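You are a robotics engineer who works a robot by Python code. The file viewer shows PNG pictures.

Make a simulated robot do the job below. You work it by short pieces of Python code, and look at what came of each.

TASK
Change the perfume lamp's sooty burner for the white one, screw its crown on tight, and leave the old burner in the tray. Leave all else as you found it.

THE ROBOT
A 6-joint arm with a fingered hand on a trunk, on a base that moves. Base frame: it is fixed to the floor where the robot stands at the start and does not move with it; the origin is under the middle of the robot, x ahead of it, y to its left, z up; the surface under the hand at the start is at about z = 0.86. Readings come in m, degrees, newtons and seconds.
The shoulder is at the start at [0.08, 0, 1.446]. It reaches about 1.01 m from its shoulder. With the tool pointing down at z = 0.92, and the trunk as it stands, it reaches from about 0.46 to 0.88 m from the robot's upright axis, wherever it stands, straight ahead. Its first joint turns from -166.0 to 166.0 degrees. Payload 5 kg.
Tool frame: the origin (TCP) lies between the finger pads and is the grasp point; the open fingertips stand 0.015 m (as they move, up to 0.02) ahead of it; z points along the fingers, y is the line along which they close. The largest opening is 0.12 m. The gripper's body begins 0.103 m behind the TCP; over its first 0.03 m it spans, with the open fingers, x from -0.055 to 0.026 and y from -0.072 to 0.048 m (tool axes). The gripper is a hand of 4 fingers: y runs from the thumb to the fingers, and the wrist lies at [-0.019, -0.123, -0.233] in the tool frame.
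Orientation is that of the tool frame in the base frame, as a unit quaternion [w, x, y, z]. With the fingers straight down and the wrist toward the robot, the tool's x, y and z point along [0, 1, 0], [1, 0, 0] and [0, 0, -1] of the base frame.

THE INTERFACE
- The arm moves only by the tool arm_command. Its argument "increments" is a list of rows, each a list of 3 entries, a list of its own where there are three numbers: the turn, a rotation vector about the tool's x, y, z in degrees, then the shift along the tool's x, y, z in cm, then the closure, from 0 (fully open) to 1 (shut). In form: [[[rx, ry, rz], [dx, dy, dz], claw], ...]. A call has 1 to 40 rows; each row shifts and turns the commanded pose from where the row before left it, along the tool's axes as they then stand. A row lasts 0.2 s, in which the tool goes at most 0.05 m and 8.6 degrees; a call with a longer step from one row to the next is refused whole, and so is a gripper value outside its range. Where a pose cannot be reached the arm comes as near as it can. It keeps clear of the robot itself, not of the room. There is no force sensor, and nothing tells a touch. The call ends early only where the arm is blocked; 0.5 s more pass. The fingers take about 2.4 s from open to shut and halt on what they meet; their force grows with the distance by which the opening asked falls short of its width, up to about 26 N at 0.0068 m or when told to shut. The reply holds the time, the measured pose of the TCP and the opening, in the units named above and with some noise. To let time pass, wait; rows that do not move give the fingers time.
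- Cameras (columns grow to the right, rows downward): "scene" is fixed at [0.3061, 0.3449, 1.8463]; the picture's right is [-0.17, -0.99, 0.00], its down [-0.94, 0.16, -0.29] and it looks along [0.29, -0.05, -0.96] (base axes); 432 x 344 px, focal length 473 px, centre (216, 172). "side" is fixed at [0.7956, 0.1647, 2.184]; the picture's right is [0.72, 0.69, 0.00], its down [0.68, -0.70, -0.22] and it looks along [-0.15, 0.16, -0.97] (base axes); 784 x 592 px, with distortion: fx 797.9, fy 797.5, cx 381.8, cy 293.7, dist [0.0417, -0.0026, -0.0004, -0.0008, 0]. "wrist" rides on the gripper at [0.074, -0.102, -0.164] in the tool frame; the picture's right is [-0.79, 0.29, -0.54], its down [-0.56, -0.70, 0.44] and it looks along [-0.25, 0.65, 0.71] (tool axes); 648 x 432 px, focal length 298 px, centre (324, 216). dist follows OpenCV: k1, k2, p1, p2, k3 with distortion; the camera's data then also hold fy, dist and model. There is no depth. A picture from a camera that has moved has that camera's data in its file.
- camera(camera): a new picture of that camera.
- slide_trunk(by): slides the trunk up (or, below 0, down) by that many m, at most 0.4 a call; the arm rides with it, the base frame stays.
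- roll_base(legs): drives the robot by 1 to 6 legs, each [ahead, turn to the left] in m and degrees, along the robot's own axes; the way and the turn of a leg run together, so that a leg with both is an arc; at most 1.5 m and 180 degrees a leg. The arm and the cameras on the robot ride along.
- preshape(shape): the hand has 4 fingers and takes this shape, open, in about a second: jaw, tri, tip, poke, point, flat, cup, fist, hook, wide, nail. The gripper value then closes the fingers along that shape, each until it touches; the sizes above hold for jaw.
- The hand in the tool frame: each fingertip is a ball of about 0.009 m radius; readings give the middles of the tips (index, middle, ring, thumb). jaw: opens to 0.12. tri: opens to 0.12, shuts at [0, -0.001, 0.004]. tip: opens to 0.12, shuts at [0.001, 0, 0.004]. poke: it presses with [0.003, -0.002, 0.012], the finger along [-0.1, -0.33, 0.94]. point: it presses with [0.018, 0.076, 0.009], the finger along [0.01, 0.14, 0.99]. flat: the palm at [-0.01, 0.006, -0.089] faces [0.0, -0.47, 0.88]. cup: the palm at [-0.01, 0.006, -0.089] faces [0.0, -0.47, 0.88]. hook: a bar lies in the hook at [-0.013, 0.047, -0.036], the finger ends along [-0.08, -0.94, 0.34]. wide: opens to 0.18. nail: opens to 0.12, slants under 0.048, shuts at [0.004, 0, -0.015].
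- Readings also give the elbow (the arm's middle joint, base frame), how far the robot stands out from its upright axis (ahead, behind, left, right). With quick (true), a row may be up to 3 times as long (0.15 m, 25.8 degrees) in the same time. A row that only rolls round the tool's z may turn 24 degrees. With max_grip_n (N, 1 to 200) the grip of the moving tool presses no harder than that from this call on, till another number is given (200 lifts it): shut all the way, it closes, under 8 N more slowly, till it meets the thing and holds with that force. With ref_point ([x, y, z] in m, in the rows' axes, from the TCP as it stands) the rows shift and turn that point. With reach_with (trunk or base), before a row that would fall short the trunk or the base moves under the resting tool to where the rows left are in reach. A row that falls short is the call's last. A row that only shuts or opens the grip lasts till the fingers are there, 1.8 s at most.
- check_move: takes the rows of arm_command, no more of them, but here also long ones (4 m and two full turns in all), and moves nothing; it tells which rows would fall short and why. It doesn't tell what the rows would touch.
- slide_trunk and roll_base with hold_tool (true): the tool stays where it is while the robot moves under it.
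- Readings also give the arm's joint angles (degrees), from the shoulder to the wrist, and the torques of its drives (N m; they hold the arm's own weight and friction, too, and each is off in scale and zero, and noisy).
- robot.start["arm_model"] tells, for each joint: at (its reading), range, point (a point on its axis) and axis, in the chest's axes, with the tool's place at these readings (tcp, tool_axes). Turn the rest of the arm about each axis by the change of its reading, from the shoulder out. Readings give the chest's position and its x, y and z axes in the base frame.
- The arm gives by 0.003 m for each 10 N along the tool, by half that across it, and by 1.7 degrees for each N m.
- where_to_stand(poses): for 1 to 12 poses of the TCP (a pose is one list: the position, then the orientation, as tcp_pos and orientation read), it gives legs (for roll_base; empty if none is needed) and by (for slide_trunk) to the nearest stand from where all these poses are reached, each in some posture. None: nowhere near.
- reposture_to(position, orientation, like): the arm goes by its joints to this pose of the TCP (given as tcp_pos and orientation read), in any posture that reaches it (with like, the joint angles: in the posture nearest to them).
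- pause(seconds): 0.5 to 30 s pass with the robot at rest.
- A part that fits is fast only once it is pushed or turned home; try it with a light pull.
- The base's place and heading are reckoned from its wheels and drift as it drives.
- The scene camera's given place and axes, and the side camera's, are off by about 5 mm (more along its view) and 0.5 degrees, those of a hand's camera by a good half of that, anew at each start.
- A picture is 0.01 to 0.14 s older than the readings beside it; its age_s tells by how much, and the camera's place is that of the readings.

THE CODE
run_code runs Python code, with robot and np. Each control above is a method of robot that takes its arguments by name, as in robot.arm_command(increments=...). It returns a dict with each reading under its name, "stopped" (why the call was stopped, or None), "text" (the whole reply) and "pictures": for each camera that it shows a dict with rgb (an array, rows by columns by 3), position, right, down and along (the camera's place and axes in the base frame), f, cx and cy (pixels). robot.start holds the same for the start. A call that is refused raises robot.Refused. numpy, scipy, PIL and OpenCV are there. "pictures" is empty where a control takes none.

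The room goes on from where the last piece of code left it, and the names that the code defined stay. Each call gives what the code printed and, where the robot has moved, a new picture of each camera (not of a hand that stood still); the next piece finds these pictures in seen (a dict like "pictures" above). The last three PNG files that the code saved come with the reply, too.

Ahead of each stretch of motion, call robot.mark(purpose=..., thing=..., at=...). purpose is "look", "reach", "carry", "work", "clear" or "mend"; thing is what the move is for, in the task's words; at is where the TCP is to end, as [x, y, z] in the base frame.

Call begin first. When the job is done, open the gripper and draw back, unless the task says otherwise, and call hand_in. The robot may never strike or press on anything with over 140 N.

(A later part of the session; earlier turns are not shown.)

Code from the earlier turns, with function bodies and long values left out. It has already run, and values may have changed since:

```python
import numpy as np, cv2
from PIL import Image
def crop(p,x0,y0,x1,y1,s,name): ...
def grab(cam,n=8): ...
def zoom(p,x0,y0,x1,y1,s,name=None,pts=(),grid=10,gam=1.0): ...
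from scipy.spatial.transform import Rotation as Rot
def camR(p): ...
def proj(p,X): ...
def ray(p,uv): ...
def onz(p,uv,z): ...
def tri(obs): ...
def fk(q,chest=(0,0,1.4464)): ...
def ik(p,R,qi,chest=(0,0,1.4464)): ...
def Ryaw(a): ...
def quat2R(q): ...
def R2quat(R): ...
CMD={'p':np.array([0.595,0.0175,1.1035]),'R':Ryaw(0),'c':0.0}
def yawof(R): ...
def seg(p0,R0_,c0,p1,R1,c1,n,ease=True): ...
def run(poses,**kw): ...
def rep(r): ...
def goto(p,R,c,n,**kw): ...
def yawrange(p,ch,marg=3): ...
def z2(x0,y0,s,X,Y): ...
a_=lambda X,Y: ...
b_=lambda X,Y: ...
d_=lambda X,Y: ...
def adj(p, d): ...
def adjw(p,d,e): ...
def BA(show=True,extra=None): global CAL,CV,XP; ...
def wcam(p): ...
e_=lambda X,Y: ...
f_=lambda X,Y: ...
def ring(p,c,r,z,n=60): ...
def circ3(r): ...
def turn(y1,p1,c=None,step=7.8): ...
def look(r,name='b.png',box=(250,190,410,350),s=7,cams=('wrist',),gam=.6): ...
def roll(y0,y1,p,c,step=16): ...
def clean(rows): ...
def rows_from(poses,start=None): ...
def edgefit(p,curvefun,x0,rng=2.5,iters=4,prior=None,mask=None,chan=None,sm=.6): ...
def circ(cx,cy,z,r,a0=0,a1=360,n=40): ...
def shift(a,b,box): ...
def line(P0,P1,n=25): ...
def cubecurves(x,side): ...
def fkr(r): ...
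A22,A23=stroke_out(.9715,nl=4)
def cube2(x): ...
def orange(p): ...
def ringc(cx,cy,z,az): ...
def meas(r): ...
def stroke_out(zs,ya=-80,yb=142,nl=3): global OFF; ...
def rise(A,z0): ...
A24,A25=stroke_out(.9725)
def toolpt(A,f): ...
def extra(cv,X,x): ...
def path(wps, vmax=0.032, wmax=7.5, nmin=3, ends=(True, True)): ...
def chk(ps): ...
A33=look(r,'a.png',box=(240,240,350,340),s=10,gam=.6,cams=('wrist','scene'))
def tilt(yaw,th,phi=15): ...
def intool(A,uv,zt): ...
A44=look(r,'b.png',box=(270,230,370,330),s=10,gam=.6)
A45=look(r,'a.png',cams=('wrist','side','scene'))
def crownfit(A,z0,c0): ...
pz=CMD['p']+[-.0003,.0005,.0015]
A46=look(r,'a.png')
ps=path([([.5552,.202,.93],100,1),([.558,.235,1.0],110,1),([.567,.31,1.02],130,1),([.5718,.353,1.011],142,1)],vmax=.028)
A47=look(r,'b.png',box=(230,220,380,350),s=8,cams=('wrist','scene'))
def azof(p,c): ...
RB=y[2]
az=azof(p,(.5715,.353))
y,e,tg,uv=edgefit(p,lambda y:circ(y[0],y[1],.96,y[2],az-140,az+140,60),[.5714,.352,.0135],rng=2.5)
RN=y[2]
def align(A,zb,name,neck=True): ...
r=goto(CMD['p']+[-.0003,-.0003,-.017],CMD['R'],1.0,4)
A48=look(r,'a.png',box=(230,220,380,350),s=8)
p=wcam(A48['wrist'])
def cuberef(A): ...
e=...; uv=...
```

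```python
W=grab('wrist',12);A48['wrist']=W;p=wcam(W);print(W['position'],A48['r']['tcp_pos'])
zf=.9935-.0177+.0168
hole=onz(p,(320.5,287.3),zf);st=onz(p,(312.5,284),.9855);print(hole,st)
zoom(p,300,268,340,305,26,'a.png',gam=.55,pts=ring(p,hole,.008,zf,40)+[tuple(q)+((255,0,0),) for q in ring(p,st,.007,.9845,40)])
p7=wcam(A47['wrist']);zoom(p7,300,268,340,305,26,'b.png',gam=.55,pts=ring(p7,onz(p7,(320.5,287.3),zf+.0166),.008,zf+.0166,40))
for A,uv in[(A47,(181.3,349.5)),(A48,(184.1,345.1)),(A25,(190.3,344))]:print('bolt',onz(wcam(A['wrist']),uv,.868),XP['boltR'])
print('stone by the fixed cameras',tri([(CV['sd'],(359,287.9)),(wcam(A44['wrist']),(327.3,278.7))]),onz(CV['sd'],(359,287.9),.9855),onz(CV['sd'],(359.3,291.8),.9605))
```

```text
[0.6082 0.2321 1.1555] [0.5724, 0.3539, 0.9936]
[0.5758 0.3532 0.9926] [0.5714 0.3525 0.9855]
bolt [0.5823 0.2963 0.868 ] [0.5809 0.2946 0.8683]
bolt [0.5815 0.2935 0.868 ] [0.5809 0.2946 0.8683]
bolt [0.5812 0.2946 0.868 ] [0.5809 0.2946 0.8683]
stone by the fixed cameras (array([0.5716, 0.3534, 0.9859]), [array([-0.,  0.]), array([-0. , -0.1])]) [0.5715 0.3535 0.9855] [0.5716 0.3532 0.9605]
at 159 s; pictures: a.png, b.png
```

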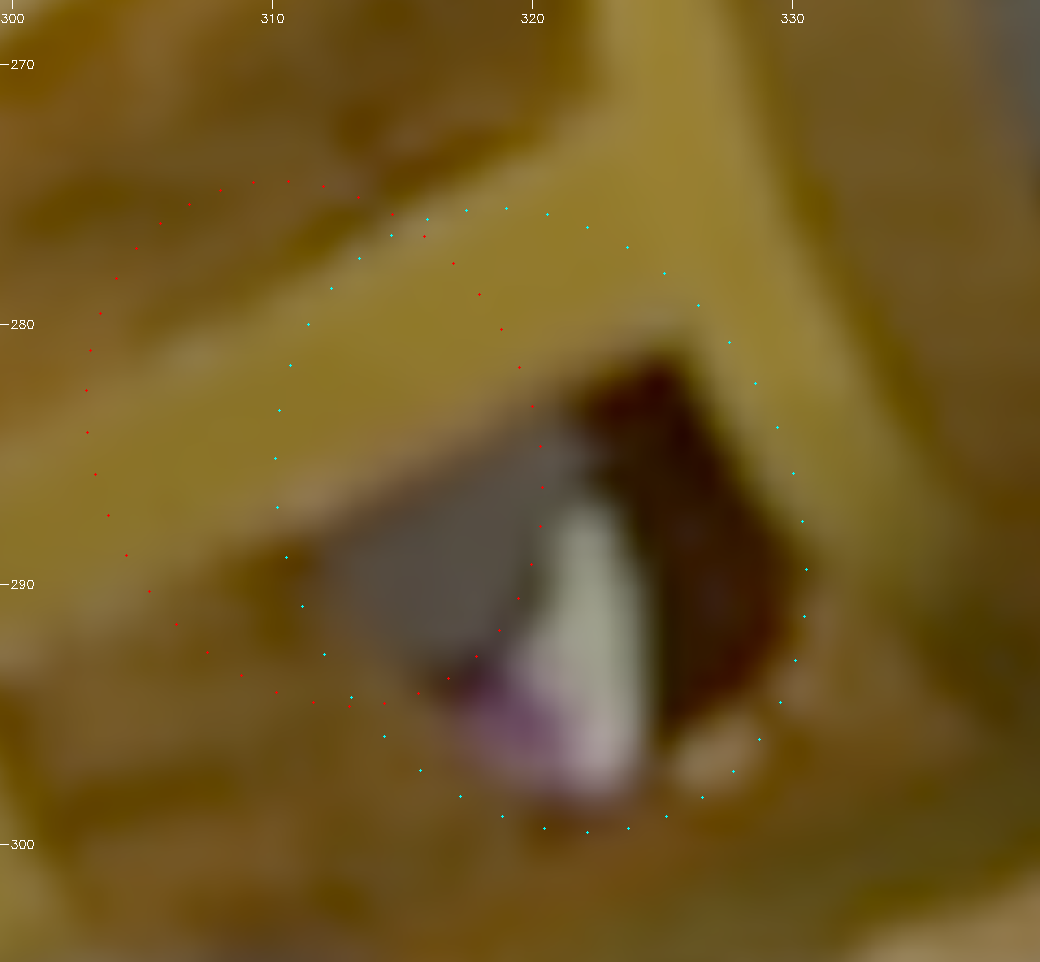

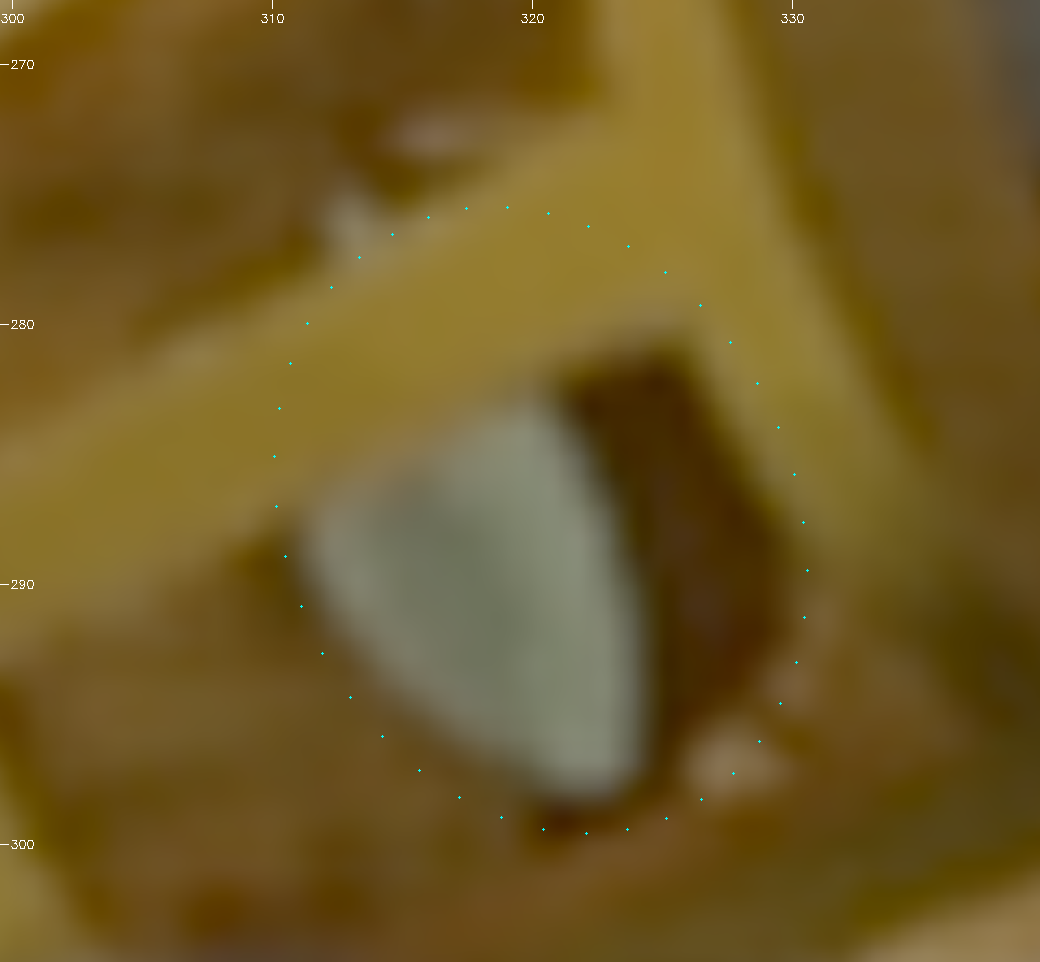

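```python
r=goto(CMD['p']+[-.0032,-.0009,-.003],CMD['R'],1.0,2);print(meas(r))
A49={'wrist':grab('wrist',12),'r':r};p=wcam(A49['wrist'])
zf=meas(r)[2]-.0177+.0168
hole=onz(p,(320.7,286.3),zf);print(hole,onz(p,(184,345),.868))
zoom(p,300,268,340,305,24,'a.png',gam=.55,pts=ring(p,hole,.008,zf,40)+[tuple(q)+((255,0,0),) for q in ring(p,hole,.007,.9845,40)])
zoom(p,160,260,300,400,7,'c.png',gam=.7);
```

```text
t 159.2 stop None tcp [0.5696, 0.3537, 0.9896] err mm [ 1.3  1.9 -1.4] yaw 142.0 rot err [ 0.15 -0.05 -0.05] w 0.0281
  tips [[0.011, 0.0218, 0.0055], [-0.0119, 0.022, 0.0042], [-0.0325, -0.0057, -0.0777], [-0.001, -0.0267, 0.0034]]
  q [-26.1, 47.2, 0.0, 43.3, 34.4, -105.7, -110.9] tau [1.11, 28.25, -0.25, 8.03, 1.08, -0.52, 0.04] chest [0.0011, 0.0004, 1.5061]
[0.5693 0.3539 0.9896]
[0.572  0.3556 0.9887] [0.5791 0.2943 0.868 ]
at 159 s; pictures: scene, wrist, side, a.png, c.png
```

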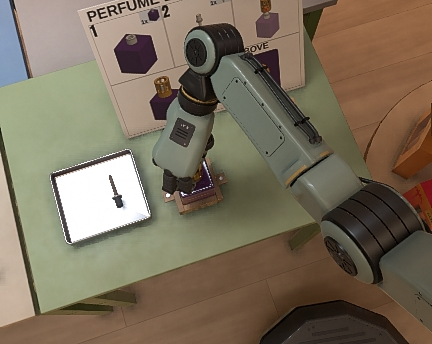

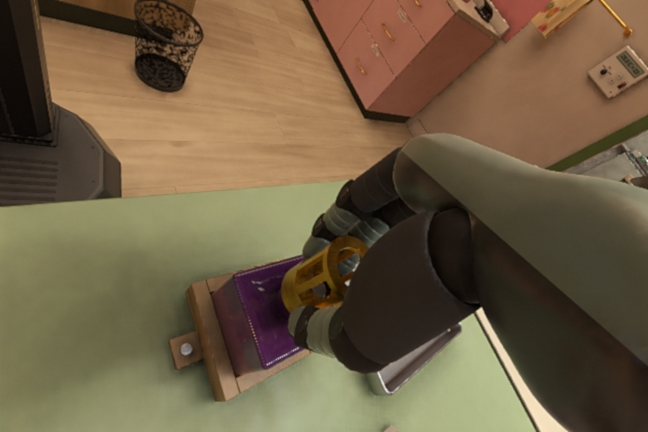

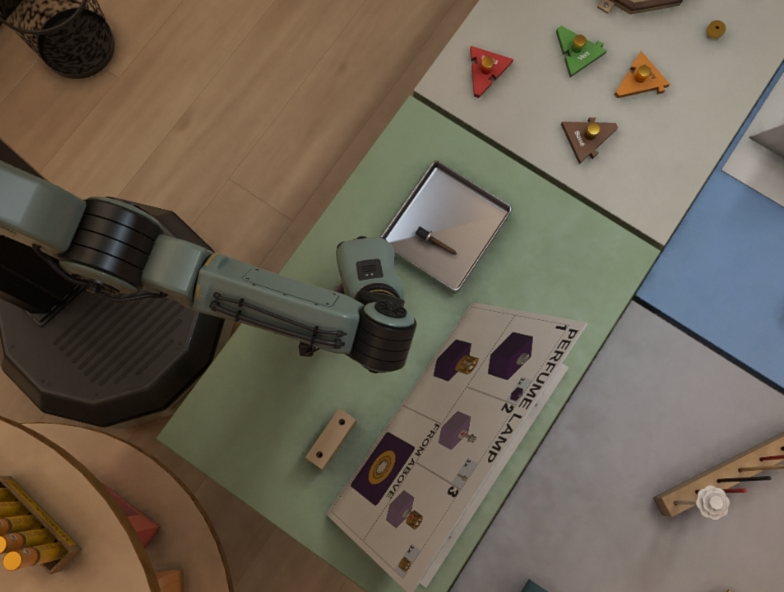

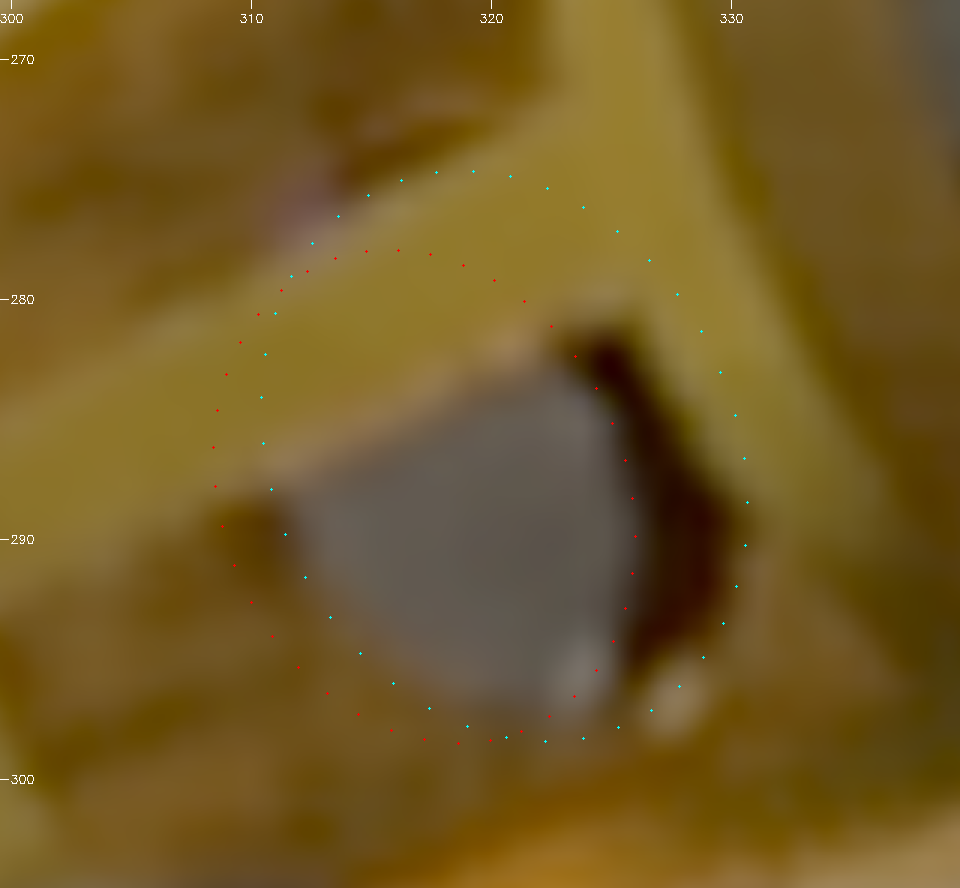

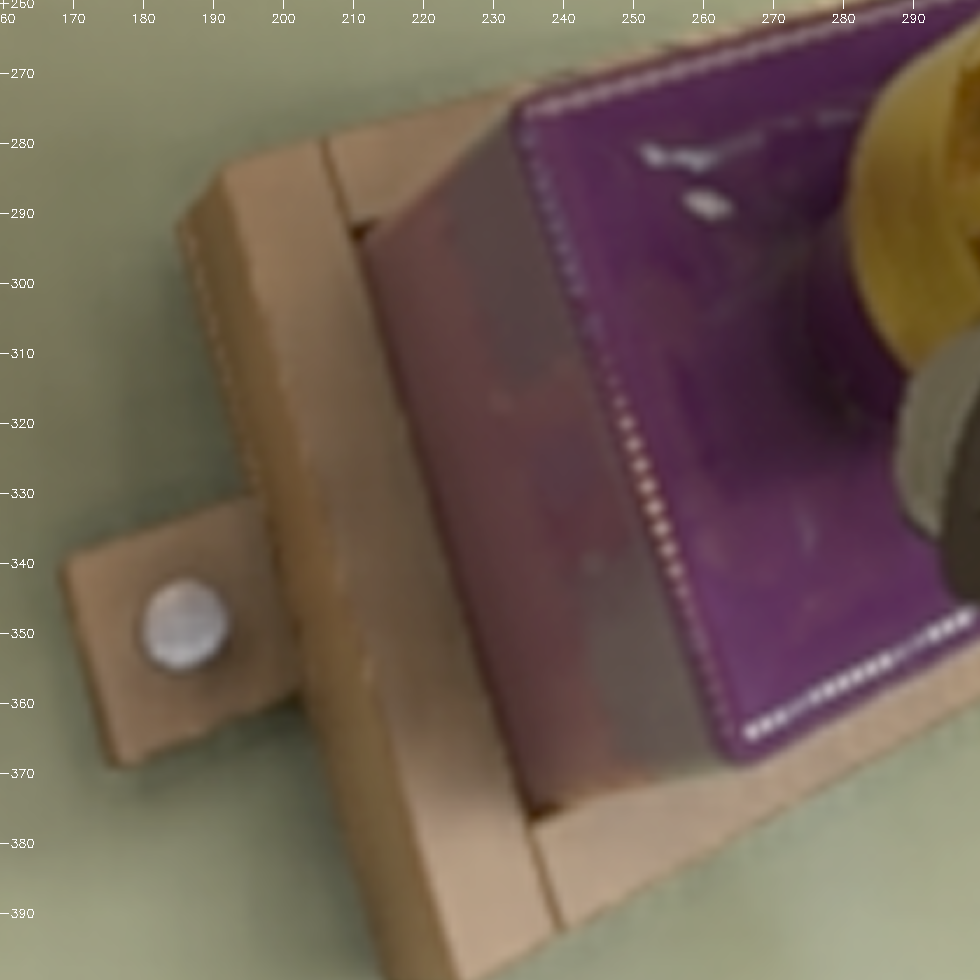

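```python
robot.mark(purpose='work',thing="screw the crown on tight",at=[.5712,.353,.972])
r=goto(CMD['p']+[.0005,-.0006,-.017],CMD['R'],1.0,5);print(meas(r))
A50=look(r,'a.png',box=(230,220,380,350),s=8)
```

```text
t 160.5 stop None tcp [0.5711, 0.353, 0.973] err mm [ 2.3  1.8 -1. ] yaw 142.0 rot err [ 0.21  0.1  -0.05] w 0.028
  tips [[0.011, 0.0218, 0.0055], [-0.0119, 0.022, 0.0042], [-0.0325, -0.0057, -0.0777], [-0.001, -0.0267, 0.0034]]
  q [-25.9, 48.1, 0.0, 38.8, 33.9, -102.8, -113.1] tau [1.02, 27.05, -0.28, 8.08, 1.11, -0.77, 0.04] chest [0.0015, 0.0006, 1.5061]
[0.5712 0.3529 0.9733]
at 160 s; pictures: scene, wrist, side, a.png
```

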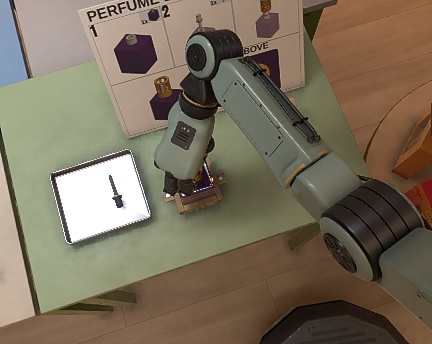

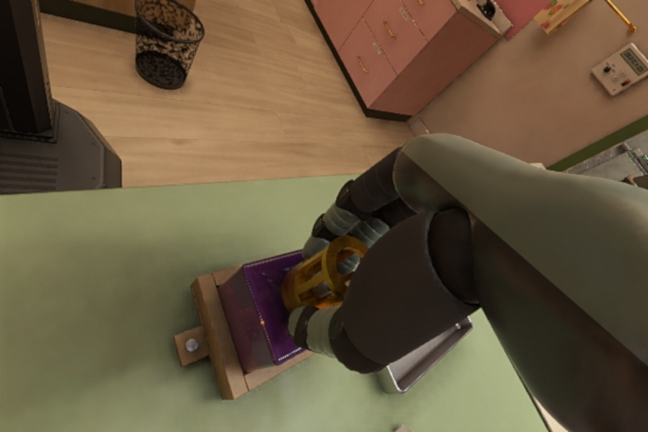

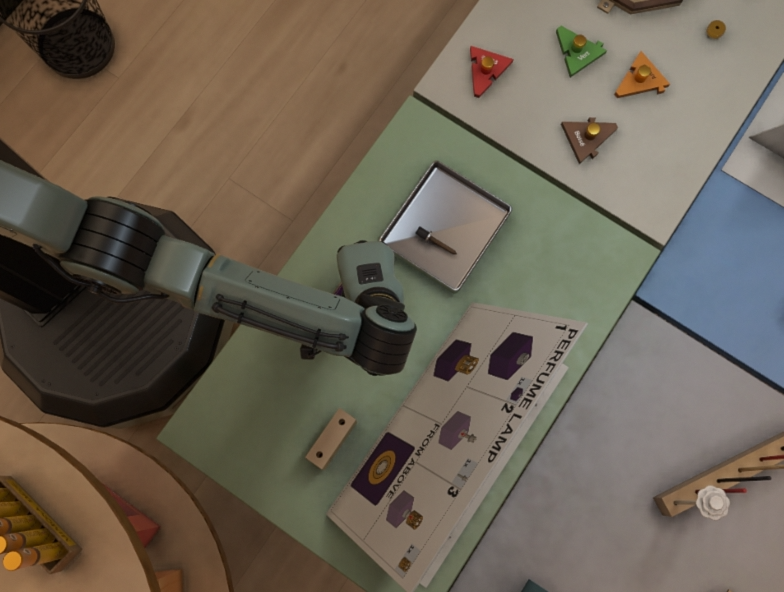

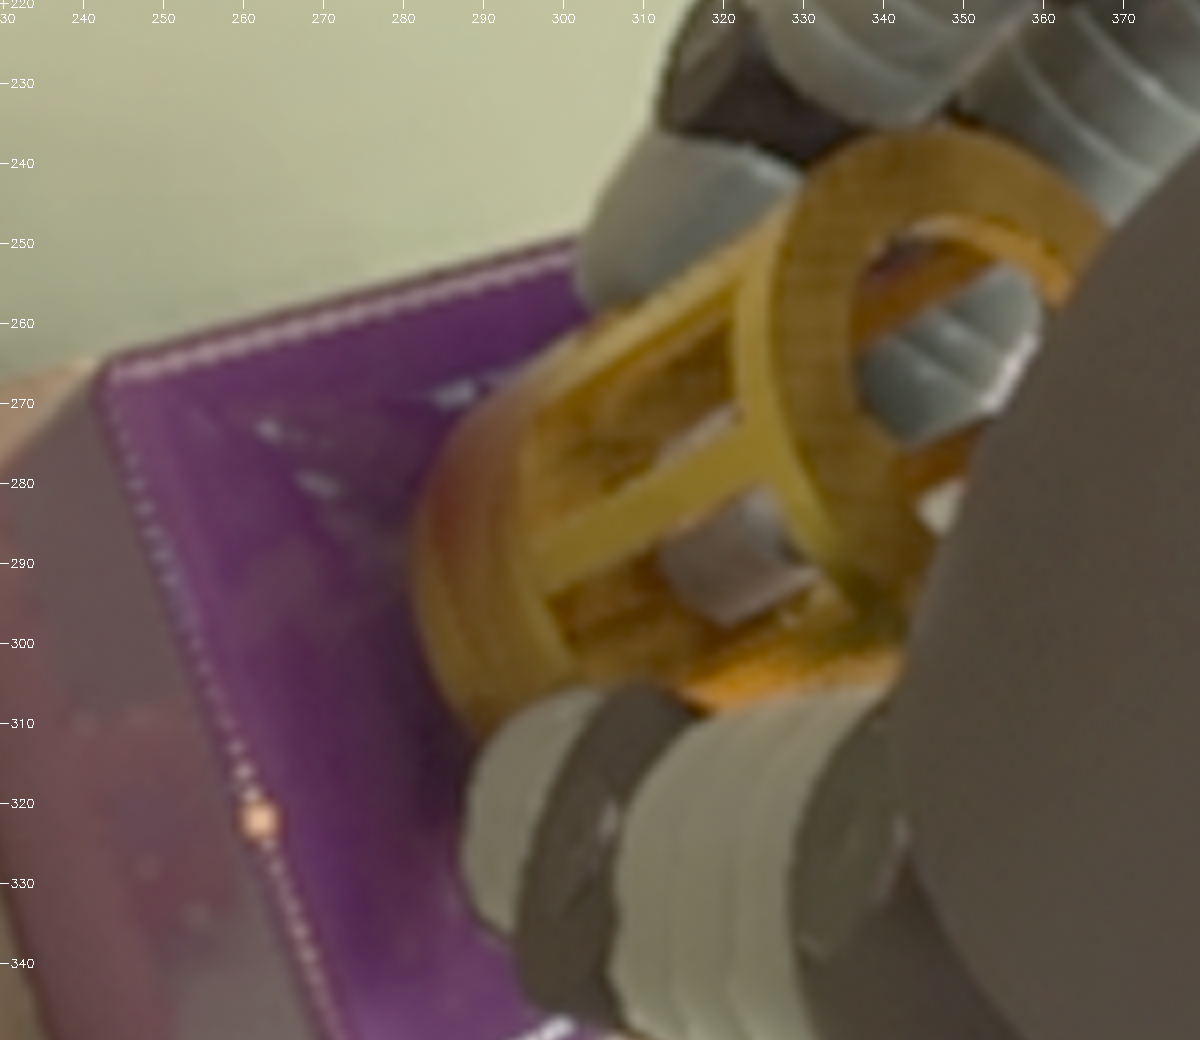

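```python
def cw(y1,pmid,pend,c=1.0,step=7.8):
    y0=yawof(CMD['R']);n=int(np.ceil(abs(y1-y0)/step))+1;p0=CMD['p']
    w=np.ones(n);w[0]=w[-1]=.5;s=np.cumsum(w)/w.sum()
    Pn=np.array([p0,pmid,pend]);return [(np.array([np.interp(t,[0,.15,1],Pn[:,k]) for k in range(3)]),Ryaw(y0+(y1-y0)*t),c) for t in s]
ps=cw(-80,[.5703,.3522,.9720],[.5716,.3520,.9705]);chk(ps)
r=run(ps);print(meas(r),circ3(r))
A51=look(r,'a.png',box=(230,220,380,350),s=7)
r=run([(CMD['p']+[0,0,.001],CMD['R'],.5)]);print(meas(r))
A52=look(r,'b.png');rise(A52,1.0065);rise(A22,1.0065);rise(A24,1.0065)
```

```text
t 166.8 stop None tcp [0.5715, 0.3512, 0.9726] err mm [-0.1 -0.8  2.1] yaw -80.4 rot err [-0.2  -0.36 -0.36] w 0.0278
  tips [[0.0117, 0.0208, 0.005], [-0.0119, 0.022, 0.0042], [-0.0325, -0.0057, -0.0777], [-0.001, -0.0267, 0.0034]]
  q [-46.3, 44.2, 0.0, 46.1, -31.6, -111.1, 120.7] tau [0.03, 25.34, -0.19, 6.81, 0.04, 0.36, -0.02] chest [0.0003, 0.0001, 1.5062]
[0.5718 0.352  0.9724] (array([-0.0012, -0.0012]), np.float64(0.025515421228994042), array([0.5701, 0.3521, 0.9686]))
t 168.4 stop None tcp [0.5718, 0.3533, 0.9702] err mm [ 0.2  1.3 -1.3] yaw -80.2 rot err [-0.1  -0.12 -0.24] w 0.0596
  tips [[0.0105, 0.0388, 0.005], [-0.0115, 0.0387, 0.0047], [-0.0334, -0.008, -0.0668], [0.0005, -0.0396, 0.003]]
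  q [-46.2, 44.3, 0.0, 45.5, -31.3, -110.8, 120.6] tau [1.18, 27.28, -0.02, 8.15, -1.29, -0.48, 0.02] chest [0.0001, 0.0005, 1.5056]
[0.5716 0.353  0.9695]
cube [0.5719 0.3508] 9.42 0.02 ring 1.0085 [-0.0006 -0.    ] 0.12
cube [0.5726 0.3503] 9.37 0.0 ring 1.0065 [-0.0015  0.    ] 0.2
cube [0.5719 0.3516] 9.03 0.0 ring 1.0089 [-0.0017 -0.    ] 0.41
at 168 s; pictures: scene, wrist, side, a.png, b.png
```

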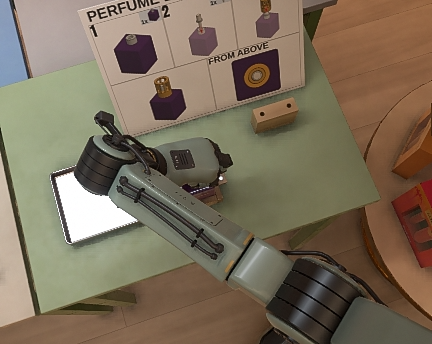

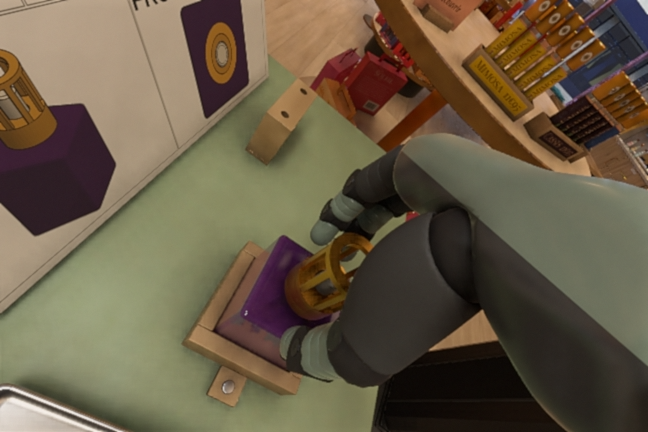

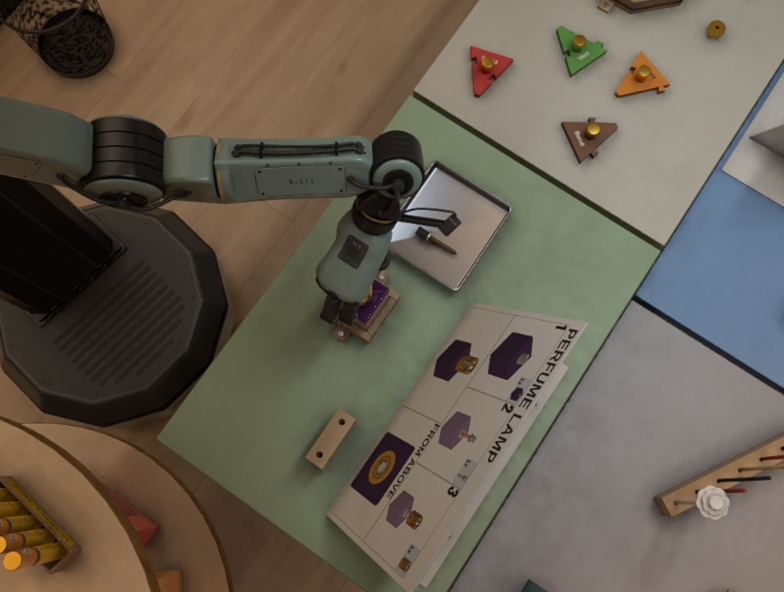

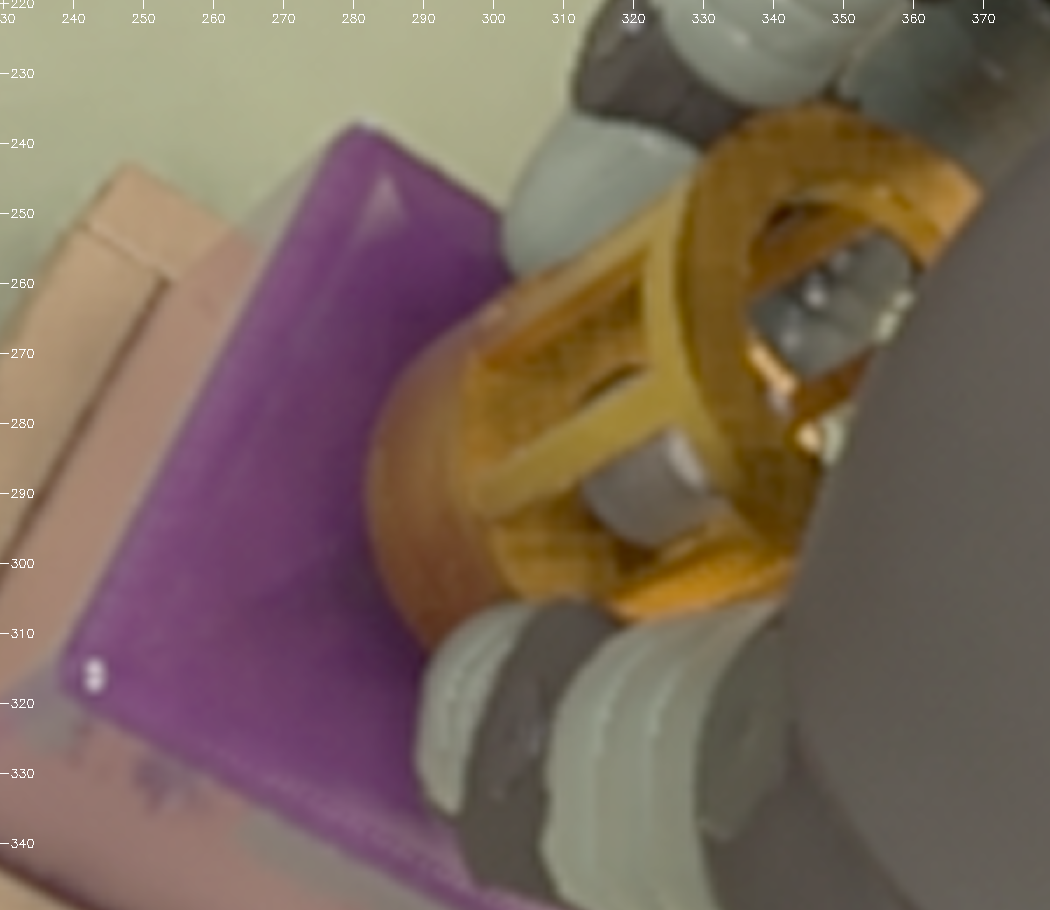

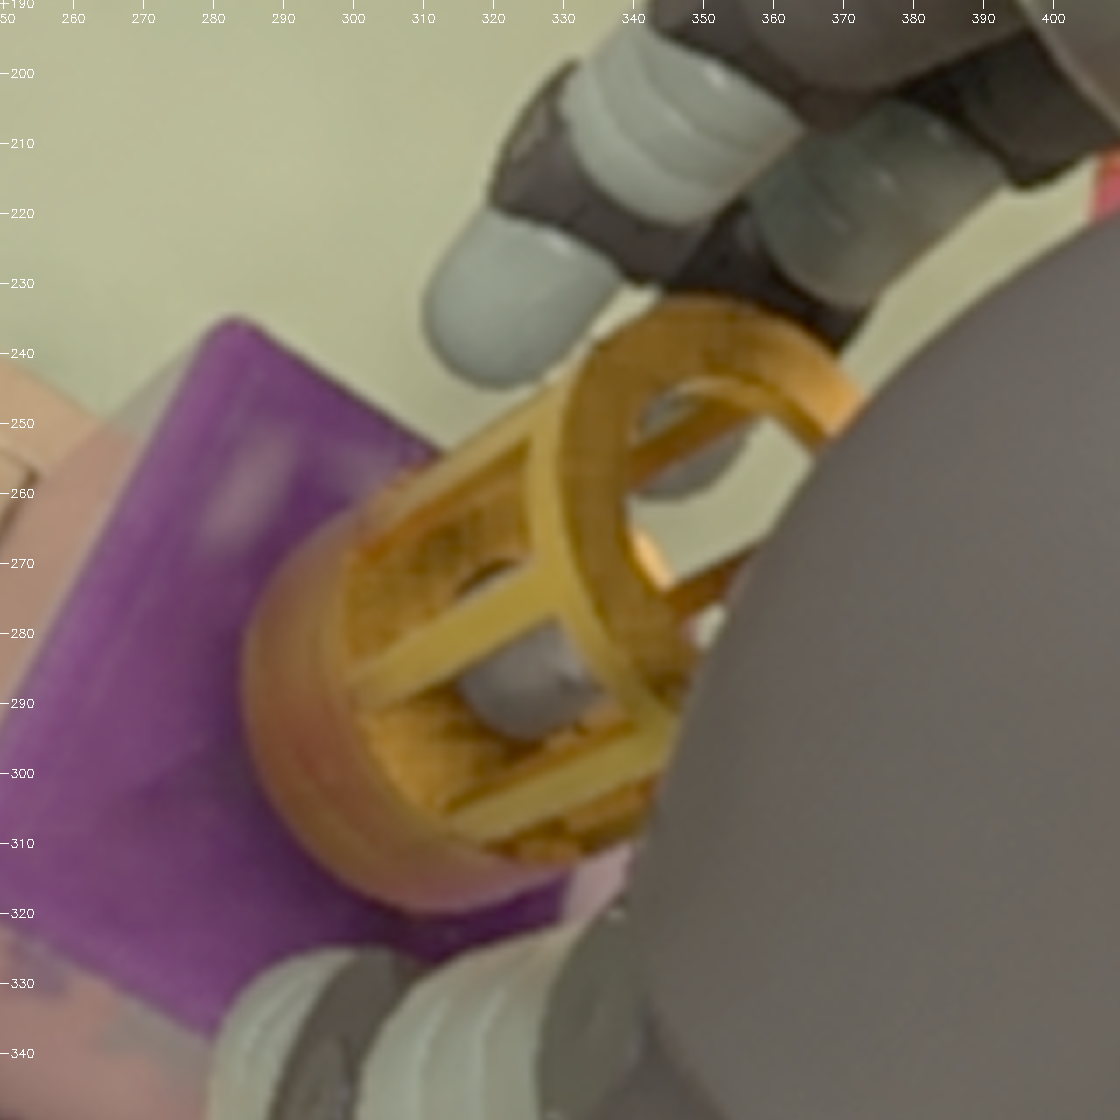

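```python
CC=np.array([.5715,.3527]);OFFA=np.array([0.,0.]);OFFB=np.array([0.,-.0005]);HIST=[]
def stroke_in(zs,z0,ya=142,yb=-80,release=True,press=.002):
    global OFFA,OFFB
    pz=np.r_[CC+OFFA,zs];y0=yawof(CMD['R'])
    ps=[(pz,Ryaw(y0+6),.5)]+roll(y0+6,ya,pz,.5)
    r=run(ps);e=CC-meas(r)[:2];ez=zs-meas(r)[2];print('centre error',e*1e3,ez*1e3)
    pz2=np.r_[CC+OFFA+.7*e,zs+.5*ez];OFFA=OFFA+.5*e
    r=run([(pz2,CMD['R'],.6),(pz2,CMD['R'],1.0)]);print(circ3(r),meas(r))
    Aa={'wrist':grab('wrist',4),'r':r}
    ps=cw(yb,pz2-[0,0,press*.7],np.r_[CC+OFFB,zs-press]);r=run(ps);print(meas(r),circ3(r))
    Ab={'wrist':grab('wrist',4),'r':r};Ac=None
    Image.fromarray(np.hstack([zoom(A['wrist'],270,225,380,325,7,gam=.6) for A in(Aa,Ab)])).save('a.png')
    if release:
        r=run([(CMD['p']+[0,0,.001],CMD['R'],.5)]);OFFB=OFFB+.5*(CC-meas(r)[:2])
        Ac=look(r,'b.png');rise(Ac,z0)
    HIST.append((Aa,Ab,Ac));print(OFFA,OFFB)
stroke_in(.9715,1.0072)
```

```text
t 172.2 stop None tcp [0.5713, 0.3523, 0.9701] err mm [-0.2 -0.4 -1.4] yaw 141.7 rot err [-0.1  -0.05 -0.3 ] w 0.0595
  tips [[0.0105, 0.0388, 0.005], [-0.0115, 0.0387, 0.0047], [-0.0334, -0.008, -0.0668], [0.0005, -0.0396, 0.003]]
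  q [-26.1, 48.7, 0.0, 37.1, 33.5, -101.6, -113.5] tau [0.53, 29.15, -0.26, 7.82, 1.06, -0.49, 0.07] chest [0.0001, 0.0002, 1.5056]
centre error [ 0.2308 -0.6038] 1.7681964529014937
t 174.1 stop None tcp [0.571, 0.3524, 0.9705] err mm [-0.7  0.1 -1.9] yaw 141.7 rot err [ 0.   0.  -0.3] w 0.0322
  tips [[0.0107, 0.0231, 0.0049], [-0.0111, 0.023, 0.0041], [-0.0322, -0.0089, -0.0721], [0.0007, -0.0282, 0.0026]]
  q [-26.0, 48.6, 0.0, 37.4, 33.5, -101.8, -113.4] tau [2.3, 29.33, -0.38, 8.33, 0.79, -0.53, 0.03] chest [-0.0, 0.0007, 1.5055]
(array([-0.0001, -0.0014]), np.float64(0.02678979939151659), array([0.5722, 0.3516, 0.9665])) [0.5713 0.3531 0.9702]
t 180.4 stop None tcp [0.5702, 0.3521, 0.9702] err mm [-1.3 -0.1  0.7] yaw -80.2 rot err [ 0.14 -0.33 -0.24] w 0.0292
  tips [[0.0116, 0.0221, 0.0049], [-0.0135, 0.0216, 0.0039], [-0.033, -0.0045, -0.0777], [-0.0013, -0.027, 0.0029]]
  q [-46.2, 44.4, 0.0, 45.2, -31.2, -110.5, 120.9] tau [1.08, 27.15, -0.05, 8.2, -0.74, 1.29, 0.14] chest [-0.0016, -0.0002, 1.5068]
[0.5703 0.3524 0.9696] (array([-0.0005, -0.001 ]), np.float64(0.026045660953814557), array([0.5696, 0.353 , 0.9662]))
t 182.1 stop None tcp [0.5733, 0.3538, 0.9687] err mm [ 1.8  1.6 -1.8] yaw -80.2 rot err [ 0.14 -0.33 -0.24] w 0.0598
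  tips [[0.0122, 0.0392, 0.0053], [-0.011, 0.0392, 0.0039], [-0.0328, -0.0081, -0.0666], [0.0006, -0.0394, 0.0027]]
  q [-46.2, 44.6, 0.0, 44.7, -31.2, -110.2, 121.1] tau [1.16, 27.17, -0.12, 7.72, -1.25, -0.51, -0.02] chest [-0.0005, 0.0001, 1.507]
cube [0.5708 0.3499] 8.98 0.03 ring 1.008 [-0.001  0.   ] 0.2
[ 0.0001 -0.0003] [-0.0006 -0.001 ]
at 182 s; pictures: scene, wrist, side, a.png, b.png
```

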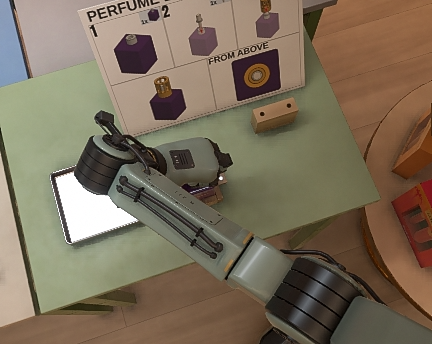

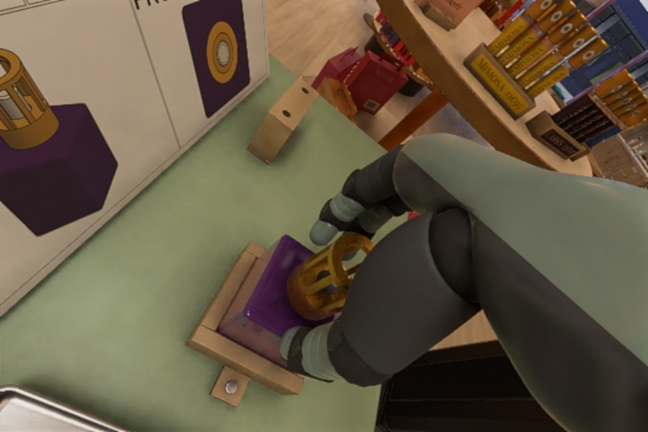

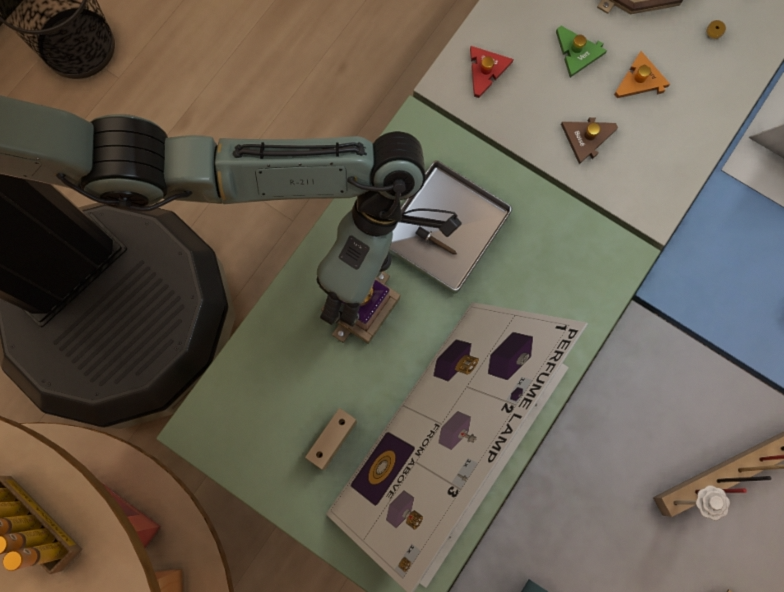

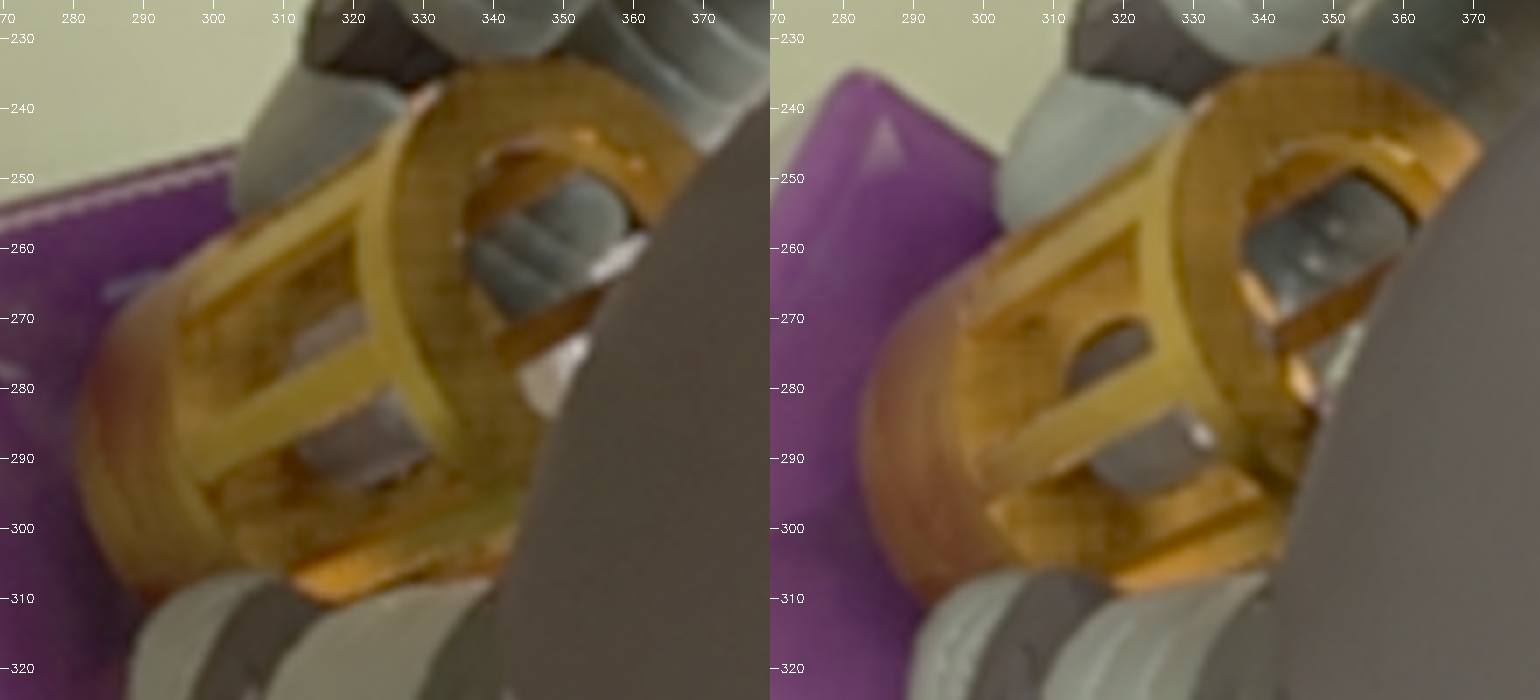

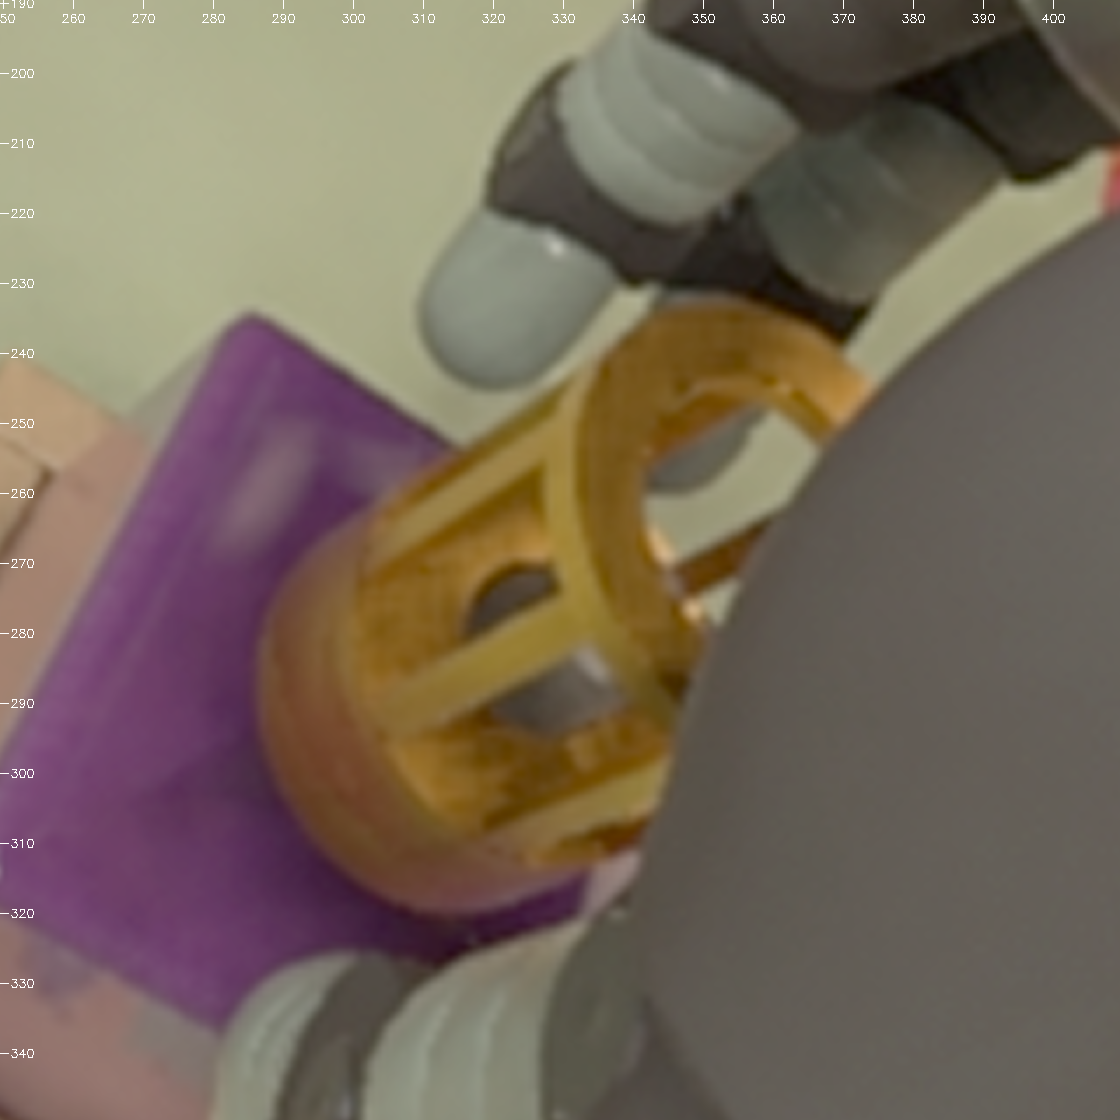

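```python
stroke_in(.9705,1.0065)
```

```text
t 185.9 stop None tcp [0.5714, 0.3521, 0.9679] err mm [-0.2 -0.3 -2.6] yaw 141.8 rot err [ 0.05  0.15 -0.15] w 0.06
  tips [[0.0122, 0.0392, 0.0053], [-0.011, 0.0392, 0.0039], [-0.0328, -0.0081, -0.0666], [0.0006, -0.0394, 0.0027]]
  q [-25.9, 49.2, 0.0, 35.7, 33.5, -101.1, -114.1] tau [1.27, 27.8, -0.3, 8.39, 1.03, -0.48, 0.04] chest [-0.0007, 0.0001, 1.507]
centre error [0.0144 0.2646] 2.135112727429722
t 187.6 stop None tcp [0.5727, 0.3526, 0.9691] err mm [ 1.1  0.  -2.5] yaw 141.6 rot err [-0.2   0.16 -0.41] w 0.0308
  tips [[0.0129, 0.0226, 0.0048], [-0.0124, 0.0217, 0.0042], [-0.0334, -0.008, -0.0698], [-0.0006, -0.0268, 0.0027]]
  q [-26.0, 49.1, 0.0, 36.1, 33.6, -101.3, -113.6] tau [1.94, 29.27, -0.22, 7.96, 0.91, -0.28, -0.05] chest [-0.0008, -0.0, 1.5069]
(array([ 0.0011, -0.0007]), np.float64(0.02614307727310493), array([0.5726, 0.3513, 0.9651])) [0.5717 0.3532 0.9696]
t 194.0 stop None tcp [0.5709, 0.352, 0.9684] err mm [ 0.   0.3 -0.1] yaw -80.5 rot err [-0.41 -0.61 -0.48] w 0.0277
  tips [[0.0105, 0.0235, 0.0054], [-0.0124, 0.0217, 0.0042], [-0.0329, -0.0049, -0.0785], [-0.0006, -0.0268, 0.0027]]
  q [-46.3, 44.5, 0.0, 44.6, -31.5, -110.3, 121.5] tau [1.09, 26.86, -0.26, 7.78, -0.75, 1.25, 0.12] chest [-0.0012, -0.0015, 1.5069]
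[0.5708 0.3513 0.9681] (array([ 0.0009, -0.0008]), np.float64(0.026089244643484097), array([0.5717, 0.3529, 0.9644]))
t 195.5 stop None tcp [0.5717, 0.3532, 0.967] err mm [ 0.8  1.5 -2.5] yaw -80.6 rot err [-0.11 -0.01 -0.6 ] w 0.0585
  tips [[0.0118, 0.0379, 0.0048], [-0.0111, 0.0391, 0.0046], [-0.0324, -0.0092, -0.0661], [-0.0007, -0.0405, 0.0033]]
  q [-46.2, 44.8, 0.0, 44.2, -31.1, -110.2, 121.3] tau [1.14, 26.76, 0.13, 8.03, -1.33, -0.58, 0.01] chest [-0.0003, -0.0008, 1.5069]
cube [0.5722 0.3514] 8.93 0.01 ring 1.007 [-0.0012 -0.    ] 0.22
[ 0.0001 -0.0002] [-0.0008 -0.0011]
at 196 s; pictures: scene, wrist, side, a.png, b.png
```

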